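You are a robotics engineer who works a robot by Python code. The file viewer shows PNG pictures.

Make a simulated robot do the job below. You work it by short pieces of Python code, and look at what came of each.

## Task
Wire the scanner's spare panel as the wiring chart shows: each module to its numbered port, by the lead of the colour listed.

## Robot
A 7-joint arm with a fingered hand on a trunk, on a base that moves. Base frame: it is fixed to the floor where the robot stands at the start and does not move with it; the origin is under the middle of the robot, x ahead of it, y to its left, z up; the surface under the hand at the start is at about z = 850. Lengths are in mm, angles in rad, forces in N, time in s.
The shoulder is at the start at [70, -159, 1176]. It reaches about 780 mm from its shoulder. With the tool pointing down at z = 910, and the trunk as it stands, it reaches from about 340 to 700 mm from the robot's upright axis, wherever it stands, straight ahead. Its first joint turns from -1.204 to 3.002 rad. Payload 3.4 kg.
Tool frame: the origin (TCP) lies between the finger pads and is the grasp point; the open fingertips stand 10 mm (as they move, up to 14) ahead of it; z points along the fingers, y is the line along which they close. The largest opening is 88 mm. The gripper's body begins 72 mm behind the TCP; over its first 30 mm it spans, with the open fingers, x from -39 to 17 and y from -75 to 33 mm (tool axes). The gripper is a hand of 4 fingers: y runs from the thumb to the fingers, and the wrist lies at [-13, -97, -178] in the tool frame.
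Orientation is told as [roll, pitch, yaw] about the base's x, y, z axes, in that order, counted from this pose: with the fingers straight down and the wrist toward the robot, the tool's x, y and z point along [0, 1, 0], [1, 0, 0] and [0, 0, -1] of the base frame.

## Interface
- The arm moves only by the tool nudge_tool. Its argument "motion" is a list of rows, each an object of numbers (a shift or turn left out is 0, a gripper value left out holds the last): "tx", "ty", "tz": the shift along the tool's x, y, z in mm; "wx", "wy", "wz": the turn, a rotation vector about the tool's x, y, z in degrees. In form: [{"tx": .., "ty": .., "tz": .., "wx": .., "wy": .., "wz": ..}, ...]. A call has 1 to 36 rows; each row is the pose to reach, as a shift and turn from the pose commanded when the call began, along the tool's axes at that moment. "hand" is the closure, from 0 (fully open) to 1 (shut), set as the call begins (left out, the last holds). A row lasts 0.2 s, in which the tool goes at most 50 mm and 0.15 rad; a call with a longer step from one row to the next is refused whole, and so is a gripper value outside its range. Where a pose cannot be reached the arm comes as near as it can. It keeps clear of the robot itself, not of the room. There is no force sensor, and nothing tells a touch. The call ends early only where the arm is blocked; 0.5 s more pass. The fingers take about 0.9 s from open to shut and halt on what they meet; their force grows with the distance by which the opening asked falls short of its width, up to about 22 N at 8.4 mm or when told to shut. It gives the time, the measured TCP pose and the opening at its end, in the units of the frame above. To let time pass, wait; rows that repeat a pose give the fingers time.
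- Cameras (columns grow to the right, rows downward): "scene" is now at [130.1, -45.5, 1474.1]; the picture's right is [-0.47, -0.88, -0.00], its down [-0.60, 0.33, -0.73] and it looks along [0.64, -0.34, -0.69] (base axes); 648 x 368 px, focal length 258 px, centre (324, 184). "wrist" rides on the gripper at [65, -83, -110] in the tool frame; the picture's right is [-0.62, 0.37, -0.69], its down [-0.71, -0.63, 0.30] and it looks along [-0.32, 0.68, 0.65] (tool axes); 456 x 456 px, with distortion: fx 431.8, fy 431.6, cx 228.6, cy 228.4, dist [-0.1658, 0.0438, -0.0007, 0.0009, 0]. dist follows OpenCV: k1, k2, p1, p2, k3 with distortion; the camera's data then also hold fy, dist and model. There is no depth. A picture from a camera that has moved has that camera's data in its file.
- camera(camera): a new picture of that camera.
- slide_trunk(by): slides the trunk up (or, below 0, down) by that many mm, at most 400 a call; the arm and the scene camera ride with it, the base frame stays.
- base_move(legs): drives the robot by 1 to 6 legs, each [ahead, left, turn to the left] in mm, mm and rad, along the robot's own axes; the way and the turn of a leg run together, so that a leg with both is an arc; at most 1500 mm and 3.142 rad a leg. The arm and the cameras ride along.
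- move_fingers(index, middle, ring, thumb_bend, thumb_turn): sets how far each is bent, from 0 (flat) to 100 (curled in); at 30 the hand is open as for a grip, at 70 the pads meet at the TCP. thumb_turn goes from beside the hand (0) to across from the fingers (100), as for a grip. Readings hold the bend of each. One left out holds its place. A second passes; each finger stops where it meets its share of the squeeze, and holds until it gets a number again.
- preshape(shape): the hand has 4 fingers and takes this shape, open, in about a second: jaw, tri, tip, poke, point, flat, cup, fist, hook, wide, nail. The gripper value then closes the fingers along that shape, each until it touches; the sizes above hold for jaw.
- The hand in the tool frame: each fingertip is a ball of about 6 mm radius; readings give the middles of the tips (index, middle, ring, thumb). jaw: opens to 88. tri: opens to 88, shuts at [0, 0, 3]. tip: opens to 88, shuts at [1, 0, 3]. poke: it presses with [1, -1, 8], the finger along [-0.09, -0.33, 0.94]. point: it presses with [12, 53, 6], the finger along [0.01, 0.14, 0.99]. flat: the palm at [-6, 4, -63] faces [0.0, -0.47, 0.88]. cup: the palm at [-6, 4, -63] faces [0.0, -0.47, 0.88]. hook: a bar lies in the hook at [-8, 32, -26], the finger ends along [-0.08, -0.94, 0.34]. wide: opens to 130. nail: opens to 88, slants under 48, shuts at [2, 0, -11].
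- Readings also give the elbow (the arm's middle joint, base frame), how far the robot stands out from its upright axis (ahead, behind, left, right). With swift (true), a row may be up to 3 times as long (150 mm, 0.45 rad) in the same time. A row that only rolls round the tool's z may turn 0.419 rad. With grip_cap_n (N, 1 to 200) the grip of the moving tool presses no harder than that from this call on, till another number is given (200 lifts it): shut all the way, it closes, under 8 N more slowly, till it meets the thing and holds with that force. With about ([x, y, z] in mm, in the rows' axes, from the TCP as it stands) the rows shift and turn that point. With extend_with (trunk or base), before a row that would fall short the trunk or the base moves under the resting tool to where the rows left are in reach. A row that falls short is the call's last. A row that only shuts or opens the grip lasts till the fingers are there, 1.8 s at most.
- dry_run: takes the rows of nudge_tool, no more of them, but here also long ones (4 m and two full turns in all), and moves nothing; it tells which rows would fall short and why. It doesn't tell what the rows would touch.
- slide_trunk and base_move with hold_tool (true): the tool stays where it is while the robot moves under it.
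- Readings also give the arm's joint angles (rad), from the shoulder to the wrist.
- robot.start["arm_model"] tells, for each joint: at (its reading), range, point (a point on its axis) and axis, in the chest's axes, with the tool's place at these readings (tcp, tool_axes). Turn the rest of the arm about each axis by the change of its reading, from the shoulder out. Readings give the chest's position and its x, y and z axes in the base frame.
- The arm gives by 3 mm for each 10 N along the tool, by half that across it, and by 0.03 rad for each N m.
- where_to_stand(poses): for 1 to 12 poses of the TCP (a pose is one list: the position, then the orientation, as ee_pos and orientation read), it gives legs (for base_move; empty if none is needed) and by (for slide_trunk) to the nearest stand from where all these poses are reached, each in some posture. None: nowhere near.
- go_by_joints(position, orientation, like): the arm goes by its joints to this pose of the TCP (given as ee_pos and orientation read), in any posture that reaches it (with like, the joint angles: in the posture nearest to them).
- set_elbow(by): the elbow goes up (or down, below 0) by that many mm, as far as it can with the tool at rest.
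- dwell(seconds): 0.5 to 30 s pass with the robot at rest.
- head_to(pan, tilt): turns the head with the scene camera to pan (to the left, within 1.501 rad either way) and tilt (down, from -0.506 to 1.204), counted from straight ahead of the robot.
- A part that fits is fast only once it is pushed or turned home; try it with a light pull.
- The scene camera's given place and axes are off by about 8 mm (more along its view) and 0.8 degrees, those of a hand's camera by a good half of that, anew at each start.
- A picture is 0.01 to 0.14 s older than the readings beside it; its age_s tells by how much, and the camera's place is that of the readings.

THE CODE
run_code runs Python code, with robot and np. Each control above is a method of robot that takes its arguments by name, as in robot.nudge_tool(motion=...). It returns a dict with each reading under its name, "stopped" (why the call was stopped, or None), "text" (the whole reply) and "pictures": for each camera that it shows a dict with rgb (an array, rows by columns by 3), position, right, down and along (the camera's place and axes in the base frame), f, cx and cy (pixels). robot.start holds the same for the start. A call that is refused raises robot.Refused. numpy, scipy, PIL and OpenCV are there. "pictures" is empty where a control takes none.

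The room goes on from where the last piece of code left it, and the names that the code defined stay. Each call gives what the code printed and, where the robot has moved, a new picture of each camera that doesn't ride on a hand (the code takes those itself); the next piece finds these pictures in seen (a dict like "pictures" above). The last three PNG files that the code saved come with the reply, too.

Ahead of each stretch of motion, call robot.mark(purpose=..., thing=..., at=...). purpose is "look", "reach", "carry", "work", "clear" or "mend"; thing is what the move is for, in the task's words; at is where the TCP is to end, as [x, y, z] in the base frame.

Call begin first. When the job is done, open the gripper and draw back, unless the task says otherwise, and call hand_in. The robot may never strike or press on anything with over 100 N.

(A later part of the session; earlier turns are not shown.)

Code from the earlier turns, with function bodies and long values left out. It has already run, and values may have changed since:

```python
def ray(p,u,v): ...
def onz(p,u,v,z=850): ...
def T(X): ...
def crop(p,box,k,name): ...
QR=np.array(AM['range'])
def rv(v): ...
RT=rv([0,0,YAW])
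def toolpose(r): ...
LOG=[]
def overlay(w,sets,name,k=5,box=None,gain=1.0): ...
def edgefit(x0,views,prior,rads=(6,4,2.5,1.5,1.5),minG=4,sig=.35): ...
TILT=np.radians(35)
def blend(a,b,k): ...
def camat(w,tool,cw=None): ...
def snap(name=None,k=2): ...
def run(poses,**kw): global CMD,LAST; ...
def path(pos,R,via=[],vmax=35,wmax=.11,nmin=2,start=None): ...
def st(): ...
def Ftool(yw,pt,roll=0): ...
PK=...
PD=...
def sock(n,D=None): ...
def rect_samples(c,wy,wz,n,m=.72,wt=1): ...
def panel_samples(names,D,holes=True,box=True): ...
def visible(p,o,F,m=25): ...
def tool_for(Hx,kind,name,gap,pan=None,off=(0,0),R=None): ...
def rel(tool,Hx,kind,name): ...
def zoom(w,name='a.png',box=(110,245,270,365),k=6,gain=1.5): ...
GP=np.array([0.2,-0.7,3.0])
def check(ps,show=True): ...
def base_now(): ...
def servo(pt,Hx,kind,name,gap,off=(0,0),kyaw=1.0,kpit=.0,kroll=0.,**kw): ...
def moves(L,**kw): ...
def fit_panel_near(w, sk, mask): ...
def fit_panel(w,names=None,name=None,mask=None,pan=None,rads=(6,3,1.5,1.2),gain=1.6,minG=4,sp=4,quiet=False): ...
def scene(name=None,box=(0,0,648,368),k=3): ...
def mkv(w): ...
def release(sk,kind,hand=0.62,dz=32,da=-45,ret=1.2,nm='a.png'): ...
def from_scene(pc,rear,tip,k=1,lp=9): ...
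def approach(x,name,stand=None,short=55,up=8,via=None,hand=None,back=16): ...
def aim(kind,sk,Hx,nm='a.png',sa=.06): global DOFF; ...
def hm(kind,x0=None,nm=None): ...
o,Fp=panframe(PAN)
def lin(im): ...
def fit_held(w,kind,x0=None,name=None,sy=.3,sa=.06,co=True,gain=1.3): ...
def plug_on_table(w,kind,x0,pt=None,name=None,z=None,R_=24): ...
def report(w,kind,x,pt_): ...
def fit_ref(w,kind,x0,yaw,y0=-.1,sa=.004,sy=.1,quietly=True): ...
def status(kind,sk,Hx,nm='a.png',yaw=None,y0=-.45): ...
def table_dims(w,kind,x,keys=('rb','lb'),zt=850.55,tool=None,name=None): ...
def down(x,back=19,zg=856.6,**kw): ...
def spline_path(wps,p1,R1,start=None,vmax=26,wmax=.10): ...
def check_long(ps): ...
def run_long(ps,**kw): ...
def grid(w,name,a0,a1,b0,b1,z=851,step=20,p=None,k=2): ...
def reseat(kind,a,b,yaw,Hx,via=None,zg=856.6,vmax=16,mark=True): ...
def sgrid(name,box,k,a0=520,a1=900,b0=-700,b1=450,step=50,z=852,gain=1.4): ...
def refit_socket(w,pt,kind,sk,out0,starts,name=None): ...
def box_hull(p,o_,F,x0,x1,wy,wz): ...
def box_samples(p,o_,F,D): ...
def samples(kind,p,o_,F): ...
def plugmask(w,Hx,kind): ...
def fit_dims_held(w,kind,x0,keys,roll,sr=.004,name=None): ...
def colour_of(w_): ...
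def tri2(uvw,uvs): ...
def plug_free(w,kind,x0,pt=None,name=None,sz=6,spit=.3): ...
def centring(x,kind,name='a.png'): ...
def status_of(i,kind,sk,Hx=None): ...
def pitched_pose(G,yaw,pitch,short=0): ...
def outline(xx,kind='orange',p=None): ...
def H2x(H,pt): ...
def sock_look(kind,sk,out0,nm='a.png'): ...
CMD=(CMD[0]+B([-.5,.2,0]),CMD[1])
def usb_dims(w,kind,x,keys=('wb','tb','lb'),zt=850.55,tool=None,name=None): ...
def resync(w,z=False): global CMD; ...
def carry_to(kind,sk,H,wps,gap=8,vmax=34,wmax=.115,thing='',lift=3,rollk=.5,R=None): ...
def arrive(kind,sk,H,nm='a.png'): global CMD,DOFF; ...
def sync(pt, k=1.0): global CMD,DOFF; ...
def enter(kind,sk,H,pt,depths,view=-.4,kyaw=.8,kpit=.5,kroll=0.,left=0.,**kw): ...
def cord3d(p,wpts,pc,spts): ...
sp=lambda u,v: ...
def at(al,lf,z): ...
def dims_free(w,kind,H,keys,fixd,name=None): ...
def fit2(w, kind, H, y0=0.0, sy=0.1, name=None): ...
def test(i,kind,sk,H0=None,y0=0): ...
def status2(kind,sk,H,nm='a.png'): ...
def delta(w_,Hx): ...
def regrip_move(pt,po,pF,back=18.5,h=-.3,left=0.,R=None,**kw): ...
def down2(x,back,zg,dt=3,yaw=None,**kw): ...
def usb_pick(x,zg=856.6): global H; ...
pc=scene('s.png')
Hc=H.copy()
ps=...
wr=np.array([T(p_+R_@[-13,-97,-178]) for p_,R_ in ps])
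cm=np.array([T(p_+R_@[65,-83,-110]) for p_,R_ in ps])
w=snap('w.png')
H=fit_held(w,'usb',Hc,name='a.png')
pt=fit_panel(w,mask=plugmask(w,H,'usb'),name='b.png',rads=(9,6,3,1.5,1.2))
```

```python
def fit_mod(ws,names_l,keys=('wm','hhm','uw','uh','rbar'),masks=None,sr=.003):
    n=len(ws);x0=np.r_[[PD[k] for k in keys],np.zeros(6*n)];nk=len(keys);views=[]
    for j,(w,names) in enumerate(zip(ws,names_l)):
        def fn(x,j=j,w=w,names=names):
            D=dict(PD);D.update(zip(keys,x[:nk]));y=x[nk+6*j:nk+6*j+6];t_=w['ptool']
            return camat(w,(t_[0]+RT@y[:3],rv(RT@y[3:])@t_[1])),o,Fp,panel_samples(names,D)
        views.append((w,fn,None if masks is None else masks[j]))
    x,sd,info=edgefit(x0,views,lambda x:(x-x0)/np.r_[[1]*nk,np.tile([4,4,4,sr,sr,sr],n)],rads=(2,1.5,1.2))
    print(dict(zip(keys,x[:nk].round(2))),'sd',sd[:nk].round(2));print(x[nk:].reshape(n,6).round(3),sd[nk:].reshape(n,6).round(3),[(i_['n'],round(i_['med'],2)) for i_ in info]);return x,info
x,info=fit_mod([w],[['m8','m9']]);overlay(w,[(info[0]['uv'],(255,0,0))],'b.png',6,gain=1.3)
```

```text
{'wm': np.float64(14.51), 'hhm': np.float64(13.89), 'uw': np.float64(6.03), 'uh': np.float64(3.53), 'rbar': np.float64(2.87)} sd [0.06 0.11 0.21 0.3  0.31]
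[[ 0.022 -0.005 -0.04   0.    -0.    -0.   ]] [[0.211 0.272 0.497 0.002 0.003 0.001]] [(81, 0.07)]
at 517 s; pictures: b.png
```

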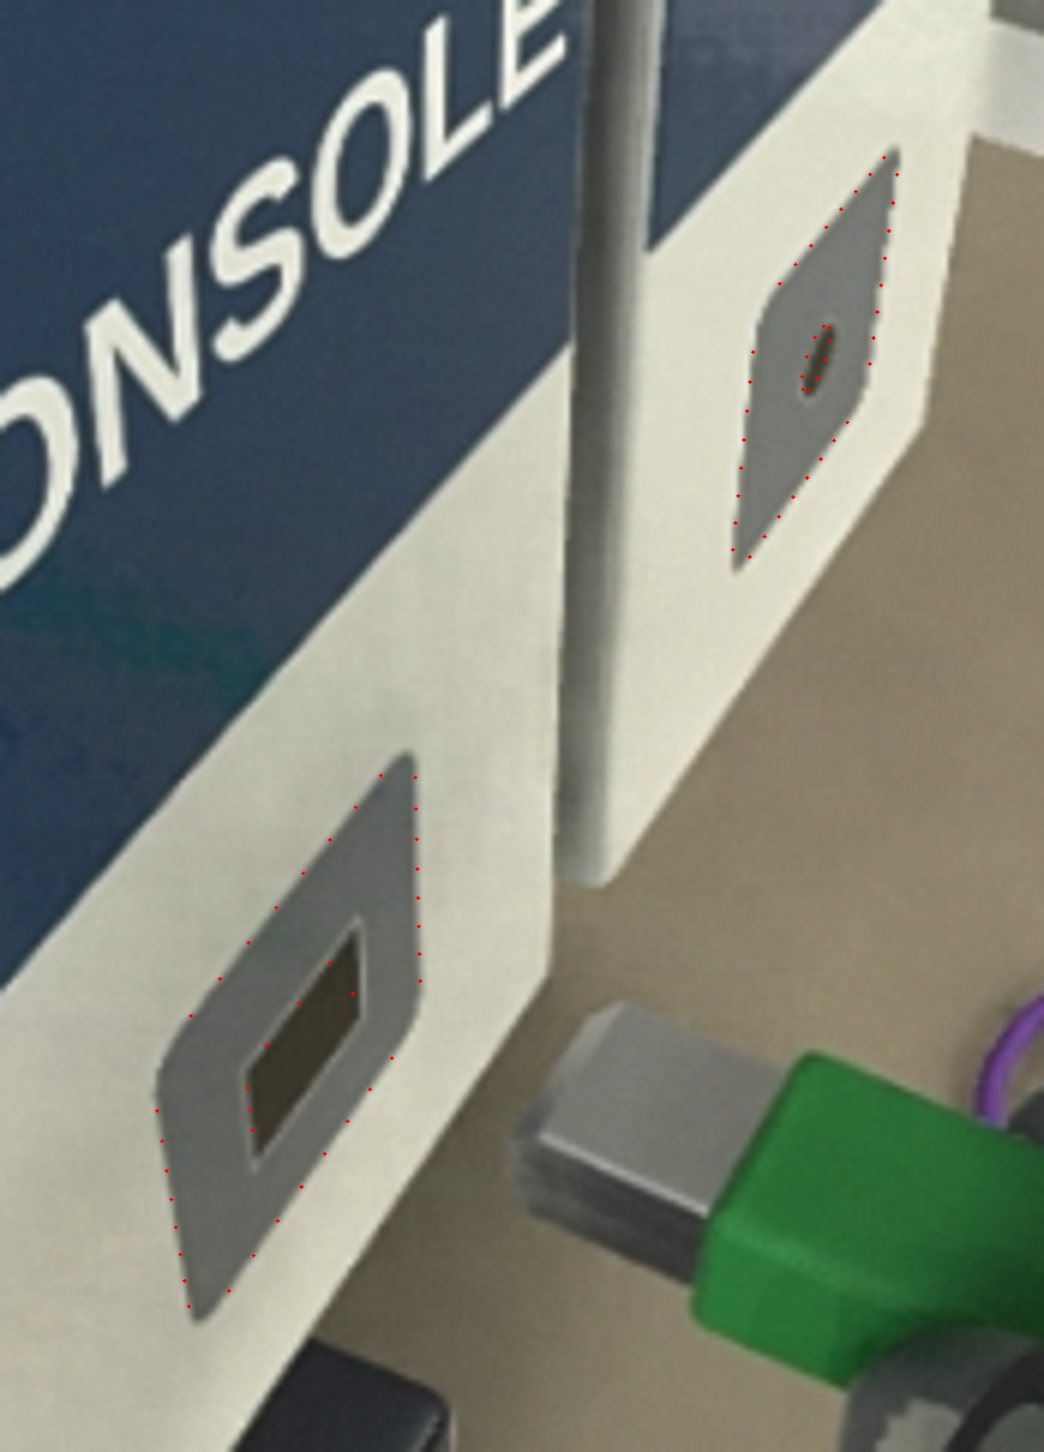

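```python
_ps=panel_samples
PD['dh']=0.
def panel_samples(names,D,holes=True,box=True):
    S=[]
    for n in names:
        c=sock(n,D);k=PK[n]
        S+=rect_samples(c,*((D['wp'],D['hh']) if n[0]=='p' else (D['wm'],D['hhm'])),8)
        if holes:
            if n[0]=='m':c=c+[D['dh'],0,0]
            if k=='usb':S+=rect_samples(c,D['uw'],D['uh'],3,.6,.6)
            else:
                r_=D['rbar'] if k=='barrel' else D['rjack']
                for a in np.linspace(0,2*np.pi,10,endpoint=False):S.append((c+[0,r_*np.cos(a),r_*np.sin(a)],np.array([0,-np.sin(a),np.cos(a)]),True,.6))
    return S
PD['dh']=-.3
x,info=fit_mod([w],[['m8','m9']],keys=('wm','hhm','uw','uh','rbar','dh'));overlay(w,[(info[0]['uv'],(255,0,0))],'b.png',6,gain=1.3)
```

```text
{'wm': np.float64(14.52), 'hhm': np.float64(13.9), 'uw': np.float64(6.43), 'uh': np.float64(4.32), 'rbar': np.float64(2.96), 'dh': np.float64(-0.37)} sd [0.06 0.11 0.16 0.22 0.19 0.06]
[[-0.051  0.072  0.118  0.001 -0.    -0.   ]] [[0.207 0.264 0.489 0.002 0.003 0.001]] [(86, 0.06)]
at 517 s; pictures: b.png
```

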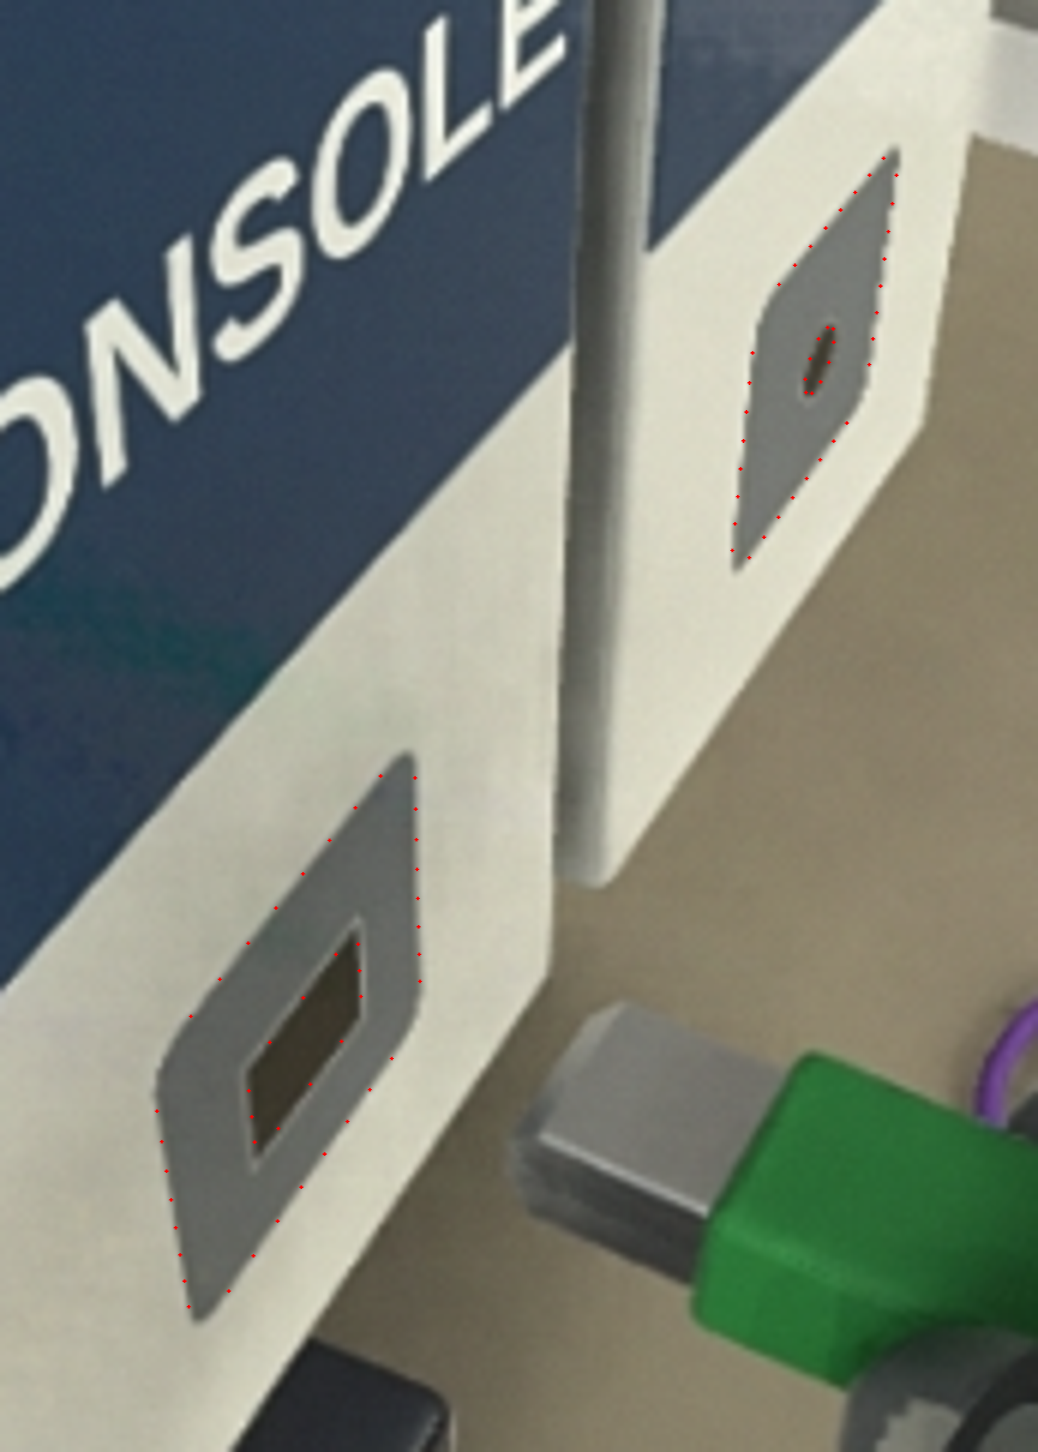

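```python
PD.update(wm=14.5,hhm=13.9,dh=-.37)
pt=fit_panel(w,['m8','m9'],mask=plugmask(w,H,'usb'),rads=(6,3,1.5,1.2))
p=camat(w,pt)
def onpan(p,u,v,dx=0):
    d=ray(p,u,v) ;d=np.array(d[1] if isinstance(d,tuple) else d).ravel();c=p['position'];t_=((o+Fp[:,0]*dx-c)@Fp[:,0])/(d@Fp[:,0]);return Fp.T@(c+d*t_-o)
for nm,(u,v),s_ in [('bl',(57,584),'m8'),('br',(292,318),'m8'),('tr',(306,44),'m8'),('top',(0,243),'m8'),('bl9',(318,286),'m9'),('br9',(440,157),'m9'),('tl9',(337,25),'m9')]:
    print(nm,(onpan(p,(u+.5)/2-.5,(v+.5)/2-.5)-sock(s_)).round(1))
```

```text
panel m8 m9 tool corr [-0.47 -0.75  0.04] [ 0.003  0.002 -0.006] sd [0.17 0.21 0.35] n,med (86, 0.08)
bl [ 0.  34.6 31.2]
br [ -0.  -34.4  30.4]
tr [  0.  -34.1  82. ]
top [ 0.  30.6 81.6]
bl9 [ 0.  34.8 31.2]
br9 [ -0.  -34.8  30.3]
tl9 [ 0.  35.3 82.1]
at 517 s; pictures: none, as the robot has not moved
```

```python
_ps2=panel_samples
PD.update(wl=34.5,zl=30.8,dl=0.)
def panel_samples(names,D,holes=True,box=True):
    S=_ps2(names,D,holes)
    for n in names:
        if n[0]=='m':
            c=sock(n,D)+[D['dl'],0,D['zl']]
            for u in np.linspace(-.9,.9,10):S.append((c+[0,u*D['wl'],0],np.array([0,1.,0]),True,.7))
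            for z in np.linspace(3,45,6):
                for sg in (1,-1):S.append((c+[0,sg*D['wl'],z],np.array([0,0,1.]),True,.6))
    return S
x,info=fit_mod([w],[['m8','m9']],keys=('wm','hhm','wl','zl','dl','dh'));overlay(w,[(info[0]['uv'],(255,0,0))],'b.png',3,gain=1.3)
```

```text
{'wm': np.float64(14.52), 'hhm': np.float64(13.84), 'wl': np.float64(35.09), 'zl': np.float64(30.78), 'dl': np.float64(0.13), 'dh': np.float64(-0.37)} sd [0.06 0.11 0.11 0.22 0.13 0.07]
[[ 0.132 -0.144 -0.266 -0.001  0.    -0.001]] [[0.183 0.23  0.444 0.002 0.002 0.001]] [(127, 0.08)]
at 517 s; pictures: b.png
```

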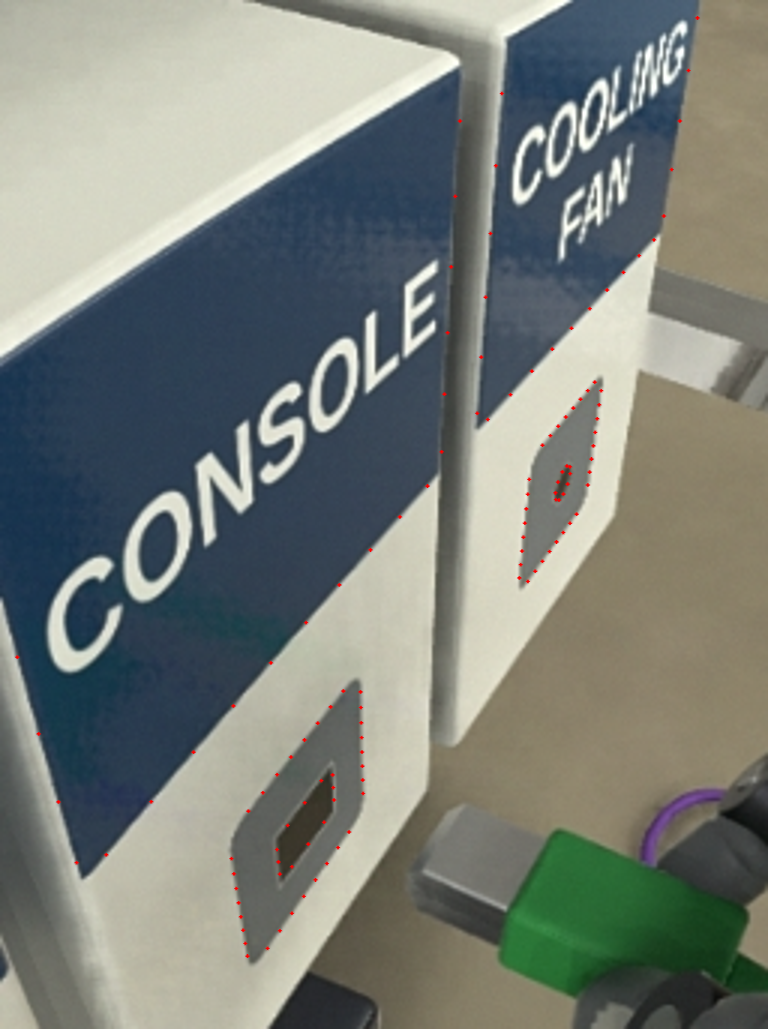

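```python
PD.update(wl=35.05,zl=30.78,dl=0.1,hhm=13.86)
_vis=visible
def visible(p,o,F,m=25):
    L=_vis(p,o,F,m)
    if T(p['position'])[2]>1080:L=[n for n in L if n[0]=='m'] or L
    return L
pt=fit_panel(w,mask=plugmask(w,H,'usb'),rads=(6,3,1.5,1.2));rel(pt,H,'usb','m8')
DOFF=pt[0]-blend(w['cmd'],toolpose(w['r']),.6)[0];print(T(DOFF).round(1),(Fp.T@(pt[0]-CMD[0])).round(1))
sync(pt)
servo(pt,H,'usb','m8',1.5,kyaw=1,kpit=.6,kroll=1,vmax=8);st()
H,pt,e=aim('usb','m8',H);zoom(LOG[-1],'b.png',k=5)
```

```text
panel m8 m9 tool corr [-0.37 -0.89 -0.21] [ 0.002  0.002 -0.007] sd [0.12 0.15 0.23] n,med (127, 0.07)
tip rel socket (in,left,up) [-16.    -2.82   0.68] axis left,up deg [-1.1  2.1] roll 1.3
[ 0.  -0.5 -0.1] [-1.1 -1.7 -0.5]
t 518.4 cmd [ 870.9 -408.4 1035.7] ee-cmd [0.6 0.4 0.5] [ 0.006  0.005 -0.008] gap 11.9 tips [-0.6, 10.6, 3.2] [0.1, -11.9, 2.1] q [ 1.6   0.81  1.56  1.5  -2.47 -1.61  2.48]
held [14.49 -1.61 14.08] yaw,pitch(,roll) [-2.2  1.4  1.2] mid in plug [-18.5  -0.4   0.8] span 24.1 n 62 med 0.11
panel m8 m9 tool corr [0.57 0.16 0.09] [ 0.003  0.    -0.005] sd [0.13 0.26 0.33] n,med (110, 0.07)
tip rel socket (in,left,up) [-0.94  1.12  0.55] axis left,up deg [1.1 1.2] roll -0.9
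at 518 s; pictures: scene, a.png, b.png
```

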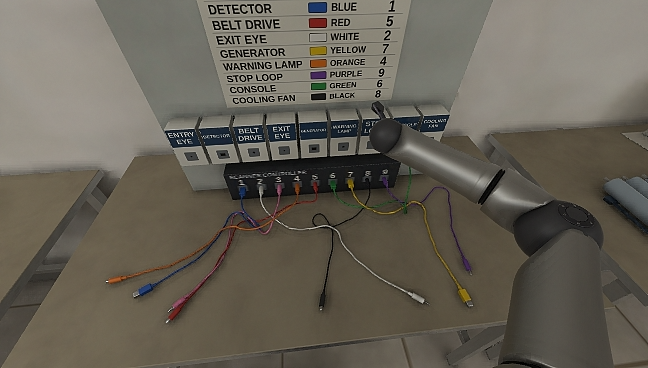

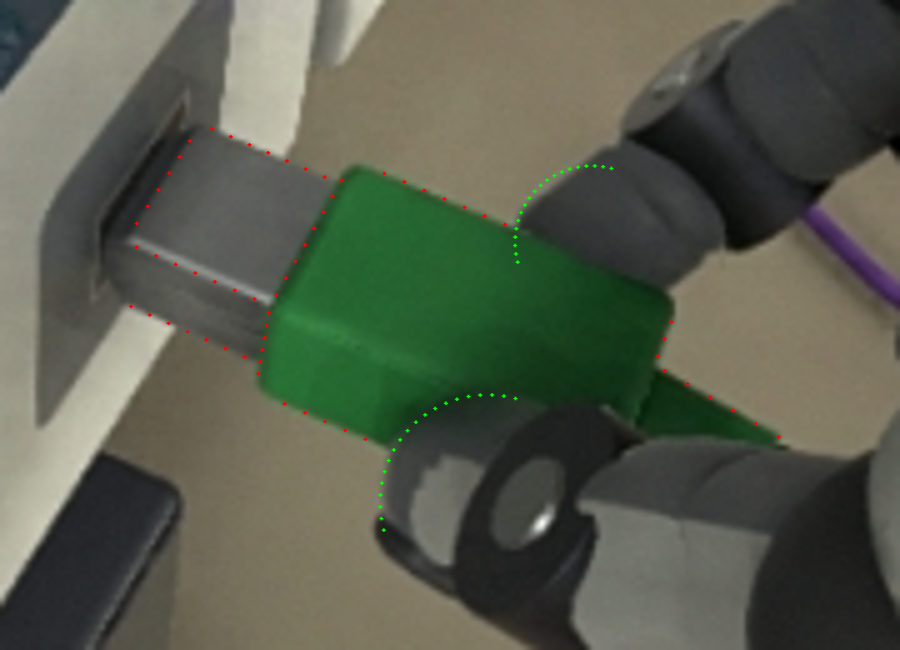

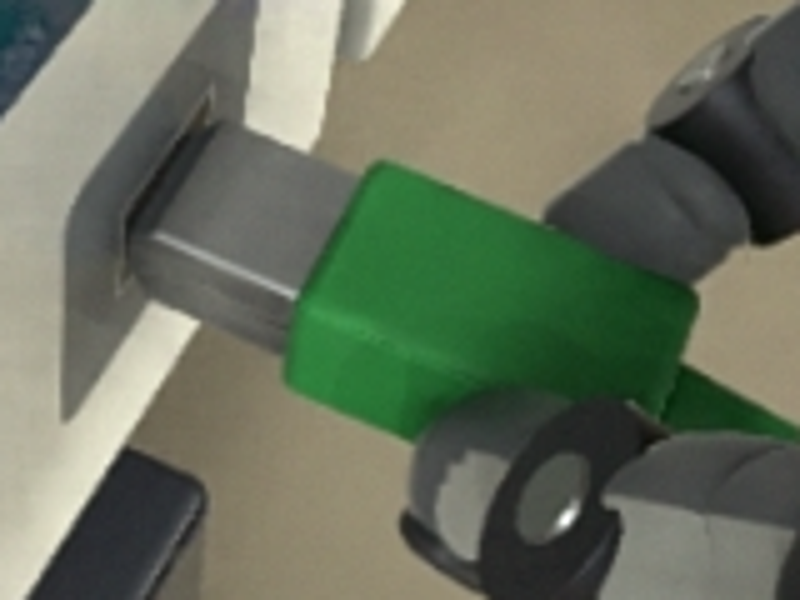

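```python
robot.mark(purpose='work',thing='green plug into CONSOLE socket',at=tool_for(H,'usb','m8',-12.9)[0].tolist())
enter('usb','m8',H,pt,[-.8,.6,2.6,5],view=0,kyaw=.5,kpit=.4,kroll=.5);st()
H,pt,e=aim('usb','m8',H);print('lag',(Fp.T@(pt[0]-CMD[0])).round(1));zoom(LOG[-1],'b.png',k=5)
```

```text
t 519.8 cmd [ 876.9 -409.2 1035.4] ee-cmd [-0.5 -0.5  1.8] [ 0.001  0.005 -0.008] gap 12.0 tips [-0.6, 10.6, 3.2] [-1.3, -11.1, 2.2] q [ 1.6   0.78  1.55  1.46 -2.46 -1.61  2.46]
held [12.94 -1.87 14.46] yaw,pitch(,roll) [-3.5  4.5 -0.3] mid in plug [-18.   -0.3   1. ] span 24.2 n 62 med 0.15
panel m8 m9 tool corr [-0.36 -0.3   0.88] [ 0.002  0.001 -0.005] sd [0.12 0.28 0.36] n,med (107, 0.07)
tip rel socket (in,left,up) [ 2.62 -0.23 -0.68] axis left,up deg [ 1.8 -2.5] roll -1.9
lag [-0.6 -0.5  1.6]
at 520 s; pictures: scene, a.png, b.png
```

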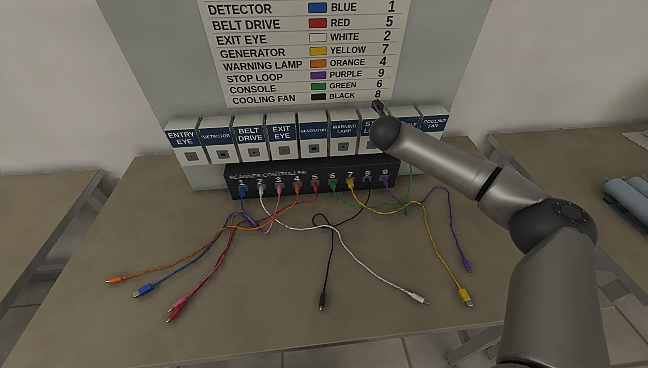

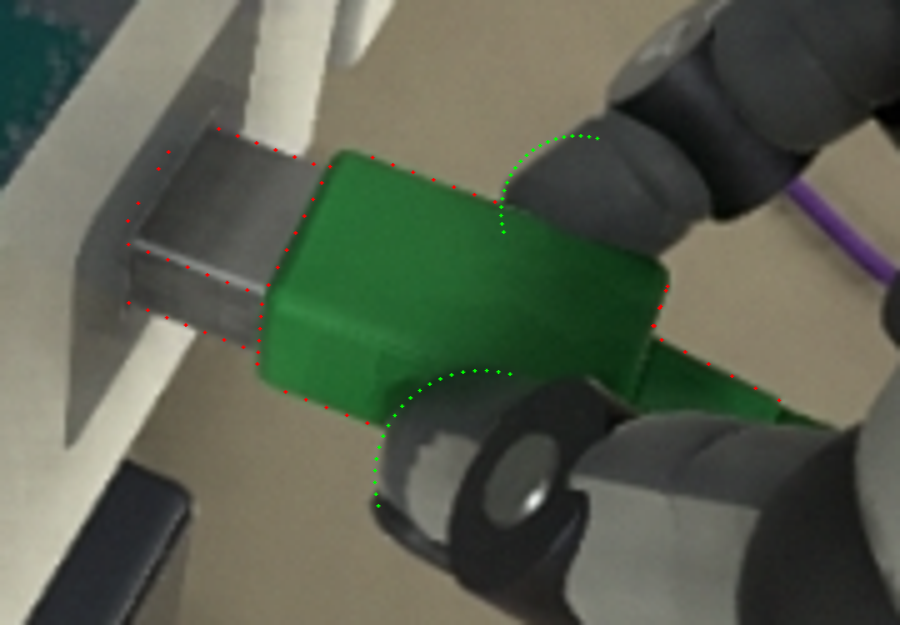

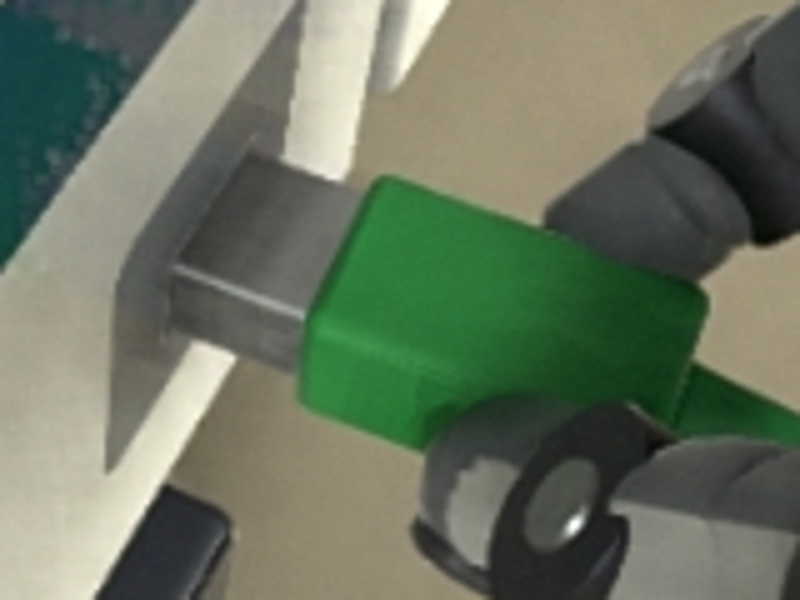

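```python
moves([(1.5,.3,-.6),(4,.5,-1),(7,.7,-1),(10,.9,-1)]);st()
def ulook(sk,H):
    w=snap();H=fit_held(w,'usb',H);pt=fit_panel_near(w,sk,plugmask(w,H,'usb'));e=rel(pt,H,'usb',sk);zoom(w,'b.png',k=5);return H,pt,e
H,pt,e=ulook('m8',H)
```

```text
t 521.1 cmd [ 886.9 -408.3 1034.4] ee-cmd [-4.5 -0.2  1.6] [-0.     0.005 -0.011] gap 10.2 tips [0.8, 10.2, 3.5] [-0.9, -10.3, 2.0] q [ 1.6   0.75  1.55  1.41 -2.45 -1.59  2.45]
held [12.   -1.15 13.98] yaw,pitch(,roll) [-3.   4.5  4. ] mid in plug [-17.2  -0.3   1.2] span 22.9 n 54 med 0.13
hand vs cmd [-4.5 -0.8  2.4] n (103, 0.07)
tip rel socket (in,left,up) [ 7.66 -0.55 -1.01] axis left,up deg [ 1.1 -2.5] roll 2.3
at 521 s; pictures: scene, b.png
```

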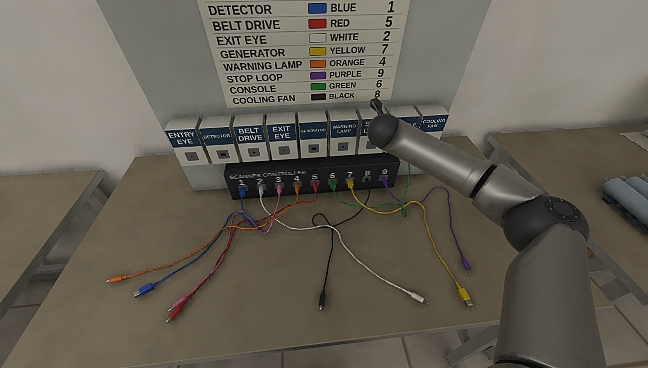

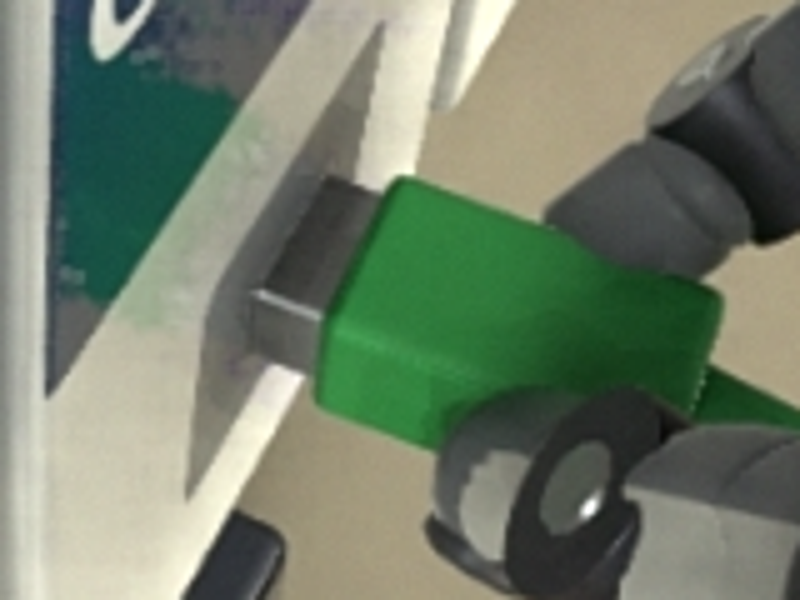

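```python
moves([(2.7,.3,-.3),(5.4,.5,-.5),(8,.6,-.5)]);st()
H,pt,e=ulook('m8',H)
```

```text
t 522.4 cmd [ 894.9 -407.7 1033.9] ee-cmd [-5.4 -0.8  2.3] [ 0.002  0.006 -0.012] gap 10.3 tips [0.4, 10.5, 3.1] [-2.3, -9.7, 2.1] q [ 1.6   0.73  1.54  1.36 -2.45 -1.57  2.44]
held [12.47 -0.78 14.89] yaw,pitch(,roll) [-1.9  6.1  1.4] mid in plug [-18.2  -0.2   1.1] span 23.0 n 38 med 0.11
hand vs cmd [-6.5 -1.   2.8] n (98, 0.08)
tip rel socket (in,left,up) [14.54 -0.82 -2.04] axis left,up deg [-0.1 -4.2] roll -0.3
at 523 s; pictures: scene, b.png
```

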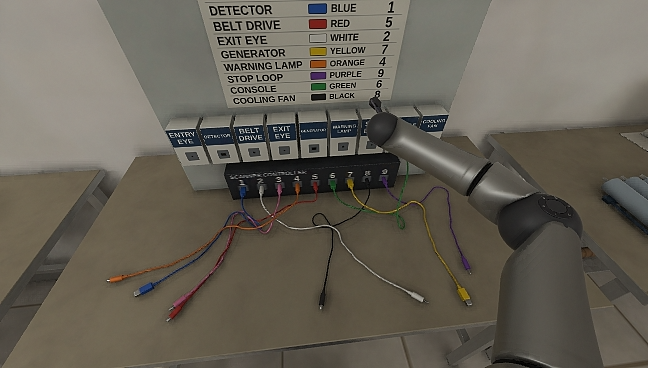

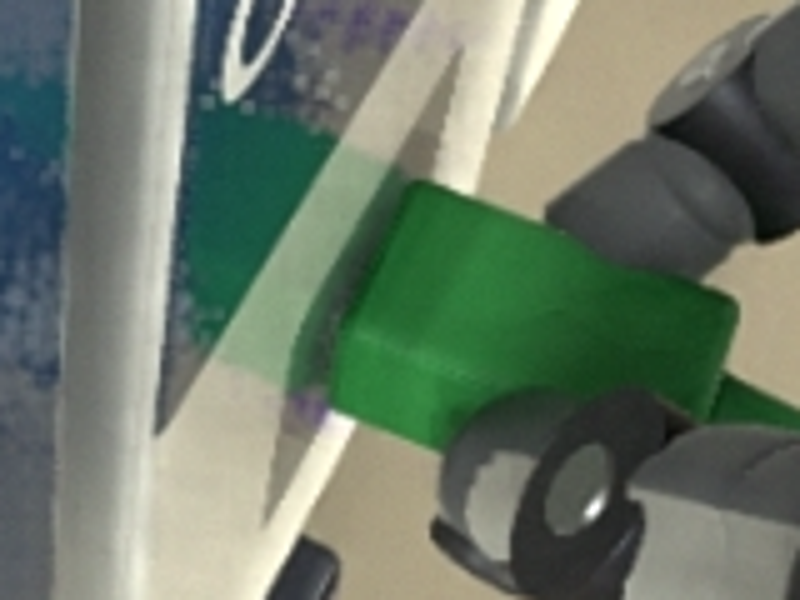

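```python
p_prev=pt[0].copy()
moves([(2.2,.2,-.3)]);st()
H,pt,e=ulook('m8',H);print('moved',(Fp.T@(pt[0]-p_prev)).round(2));crop(LOG[-1],(130,250,260,360),8,'b.png')
```

```text
t 524.1 cmd [ 897.1 -407.5 1033.6] ee-cmd [-7.1 -0.9  3.4] [ 0.001  0.007 -0.014] gap 10.2 tips [0.4, 10.5, 3.1] [-3.5, -10.1, 0.9] q [ 1.58  0.72  1.58  1.35 -2.47 -1.58  2.43]
held [11.23 -0.5  14.44] yaw,pitch(,roll) [-0.7  7.6 -1.7] mid in plug [-17.6  -0.4   1. ] span 23.2 n 38 med 0.12
hand vs cmd [-7.7 -0.9  3.5] n (98, 0.1)
tip rel socket (in,left,up) [14.24 -1.15 -2.28] axis left,up deg [-1.5 -5.7] roll -3.5
moved [1.01 0.26 0.45]
at 524 s; pictures: scene, b.png
```

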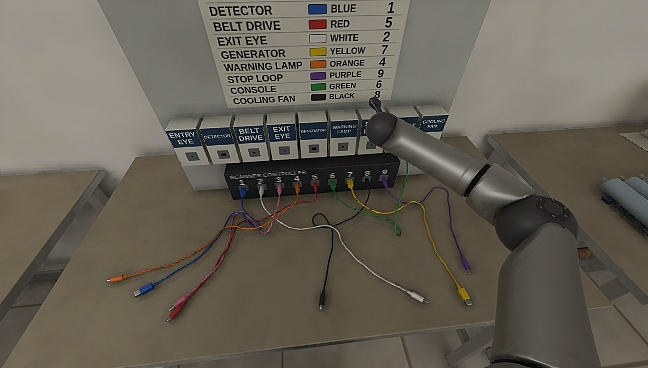

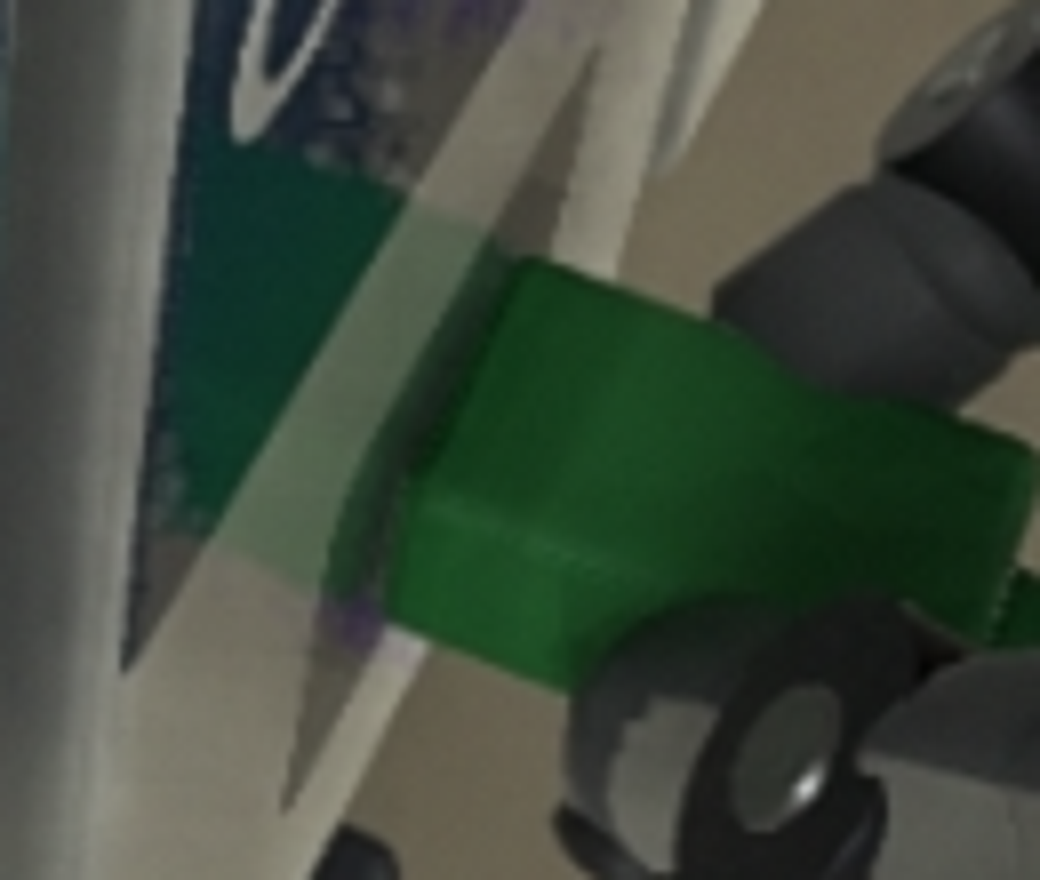

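```python
moves([(-4,-.5,.8),(-8,-1.2,1.6),(-11.5,-1.8,2)]);st()
H,pt,e=ulook('m8',H);crop(LOG[-1],(130,250,260,360),8,'b.png')
```

```text
t 525.2 cmd [ 885.6 -409.3 1035.6] ee-cmd [1.8 0.7 0.5] [-0.     0.005 -0.009] gap 10.1 tips [0.6, 11.2, 2.9] [-1.3, -10.8, 1.9] q [ 1.58  0.75  1.57  1.4  -2.47 -1.59  2.44]
held [13.72 -0.57 16.09] yaw,pitch(,roll) [-0.7  6.  -2.2] mid in plug [-19.7  -0.4   1.2] span 23.2 n 34 med 0.12
hand vs cmd [1.4 0.7 1. ] n (98, 0.09)
tip rel socket (in,left,up) [14.82 -1.09 -2.16] axis left,up deg [-1.  -3.9] roll -4.0
at 525 s; pictures: scene, b.png
```

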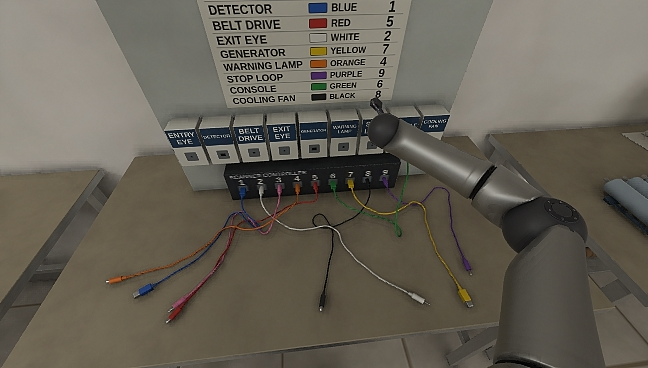

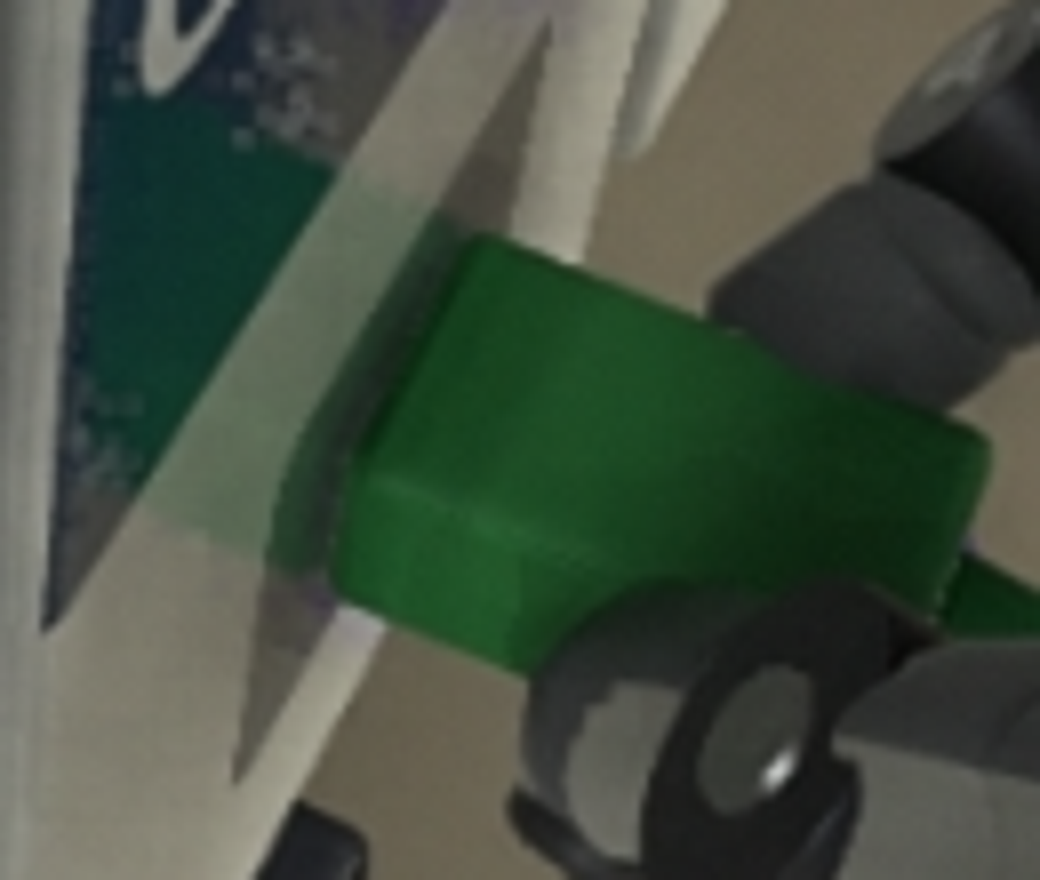

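```python
w,pt=release('m8','usb',hand=0.72,ret=1.5);crop(w,(0,0,456,456),2,'w.png')
pc=scene('s.png',(300,90,560,340),5)
```

```text
t 527.1 cmd [ 842.1 -409.3 1067.6] ee-cmd [ 0.7 -0.1 -1.2] [-0.001  0.003 -0.009] gap 25.0 tips [0.3, 18.9, 2.7] [0.2, -19.1, 1.5] q [ 1.65  0.88  1.58  1.64 -2.43 -1.71  2.47]
panel m8 m9 tool corr [ 0.16 -0.19 -0.83] [ 0.001  0.    -0.004] sd [0.15 0.15 0.32] n,med (115, 0.07)
socketed out -0.1 axis left,up [4.  5.9] sd [0.9 1.6] off [ 0.11 -0.05 -0.06] 58 0.15
at 527 s; pictures: scene, a.png, w.png, s.png
```

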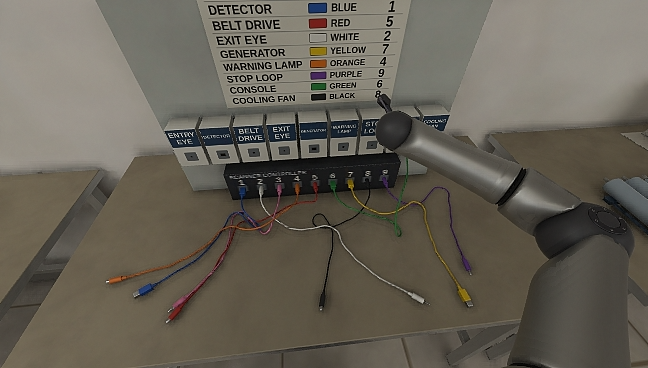

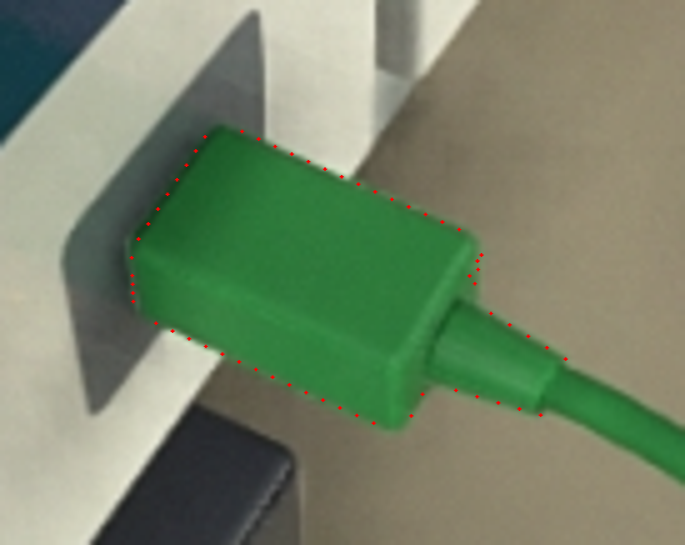

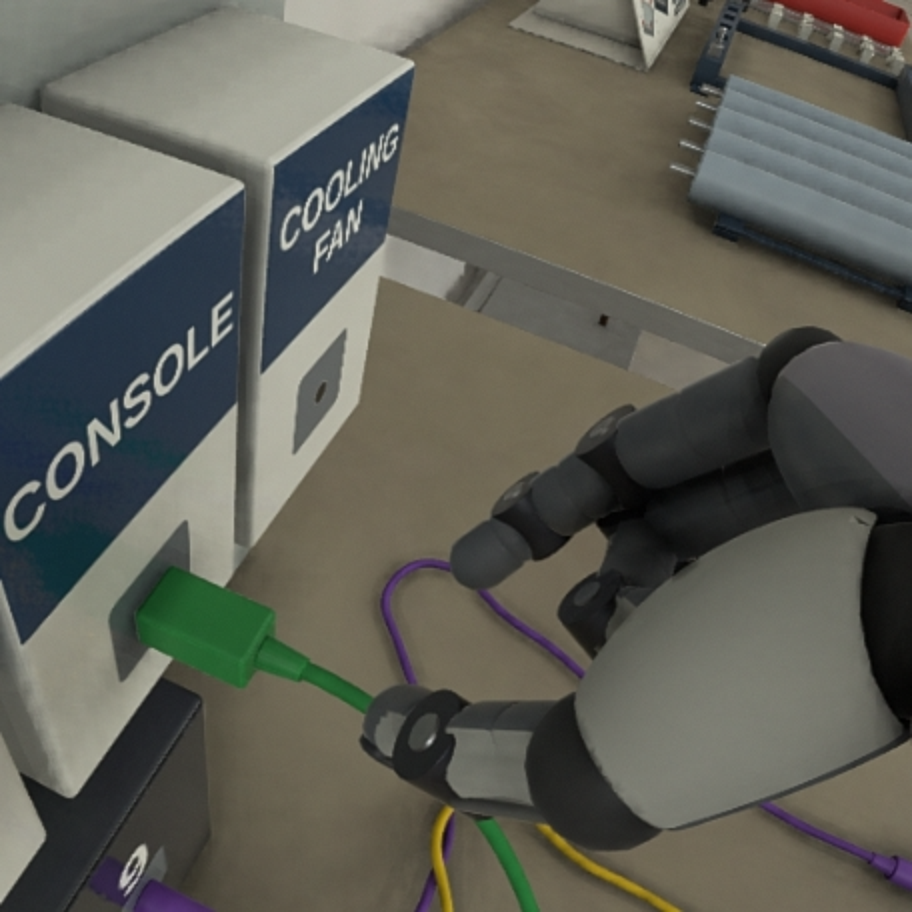

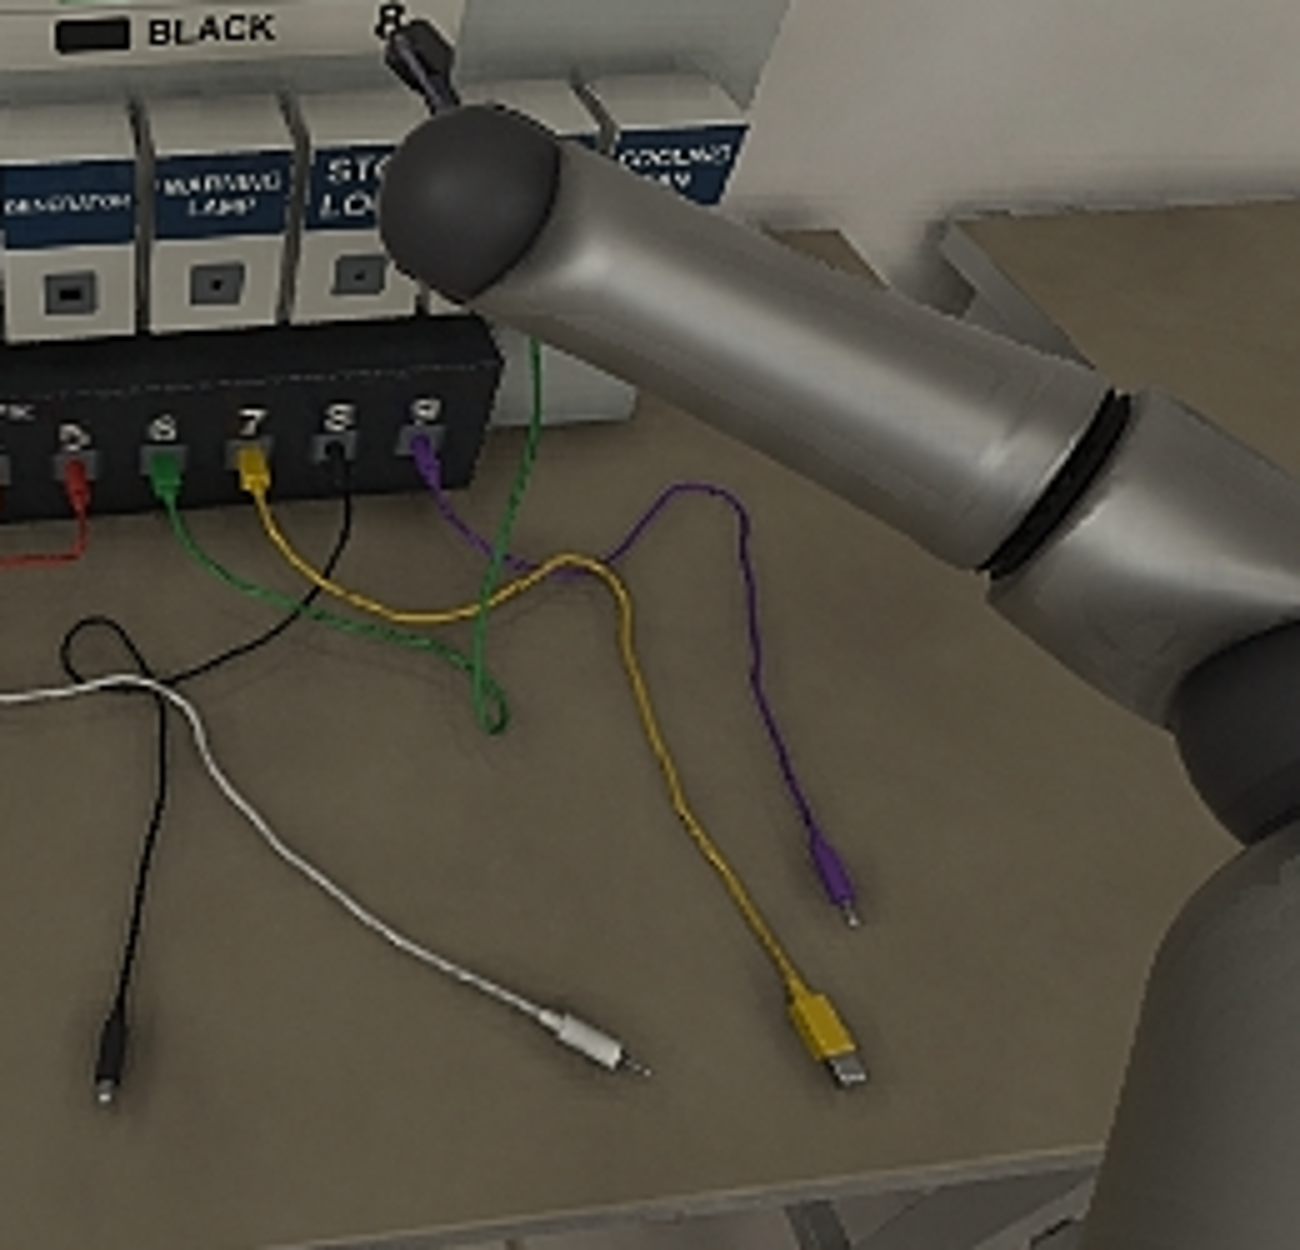

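```python
def cp(u,v,box=(300,90),k=5):return ((u+.5)/k-.5+box[0],(v+.5)/k-.5+box[1])
xy=from_scene(pc,cp(805,997),cp(851,1078),lp=12.9)
xp=from_scene(pc,cp(825,850),cp(855,924),lp=14)
xw=from_scene(pc,cp(562,1025),cp(650,1072),lp=14)
for nm,uv in [('green foot',(495,730)),('green x yellow',(483,608)),('yellow apex',(575,557)),('purple apex',(700,487))]:print(nm,T(onz(pc,*cp(*uv),853)).round())
print(base_now())
Hu=np.r_[14.5,-1.4,14.2,-.02,TILT+.03,.02]
for sk in ['m5','m6','m7','m9','m4']:
    p1,R1=tool_for(Hu,'usb',sk,15);p2,R2=tool_for(Hu,'usb',sk,-24)
    ps=path(p1,R1,vmax=45)+[(p2,R2)];print(sk,end=' ');check(ps)
print(QR.T.round(2))
```

```text
scene: front [ 537.2 -484.9  856.5] yaw 185 len 38
scene: front [ 607.5 -526.3  856.5] yaw 173 len 40
scene: front [ 545.2 -385.   856.5] yaw 233 len 41
green foot [ 722. -383.  853.]
green x yellow [ 807. -402.  853.]
yellow apex [ 840. -472.  853.]
purple apex [ 890. -575.  853.]
[ 228.995 -126.119]
m5 9 rows; every row is in reach | model end q [ 1.59  0.08  1.56  0.99 -2.42 -1.78  2.61] margin 0.1
m6 7 rows; every row is in reach | model end q [ 1.59  0.34  1.56  1.21 -2.43 -1.75  2.59] margin 0.15
m7 5 rows; every row is in reach | model end q [ 1.59  0.55  1.56  1.32 -2.44 -1.67  2.52] margin 0.25
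m9 5 rows; every row is in reach | model end q [ 1.59  0.85  1.56  1.27 -2.44 -1.4   2.29] margin 0.34
m4 11 rows; every row is in reach | model end q [ 1.59 -0.29  1.55  0.51 -2.43 -1.7   2.54] margin 0.08
[[-1.15 -0.4  -2.57  0.03 -2.86 -2.01 -3.  ]
 [ 2.97  2.57  2.57  2.51  2.86  2.01  3.  ]]
at 527 s; pictures: scene
```

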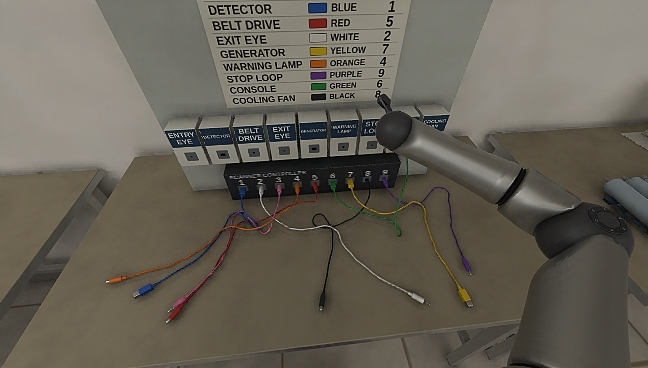

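```python
ok=approach(xy,'yellow lead, free plug',via=[(700,-420,1085),(590,-480,1010)],back=18)
w=snap();x,med=plug_on_table(w,'usb',xy,name='a.png');crop(w,(0,0,456,456),2,'w.png')
```

```text
wrist max a 712.0
26 rows; every row is in reach | model end q [ 1.5   1.17  1.3   1.2  -0.89 -1.83 -1.44] margin 0.17
t 532.7 cmd [ 588.2 -477.4  911.8] ee-cmd [0.9 2.5 0.7] [ 0.007  0.001 -0.008] gap 25.0 tips [0.3, 18.9, 2.7] [0.2, -19.1, 1.5] q [ 1.49  1.18  1.33  1.22 -0.89 -1.83 -1.42]
plug [ 534.2 -487.3  856.4] yaw,pitch [185.2  -0.4   0.9] n 80 med 0.12
at 533 s; pictures: scene, a.png, w.png
```

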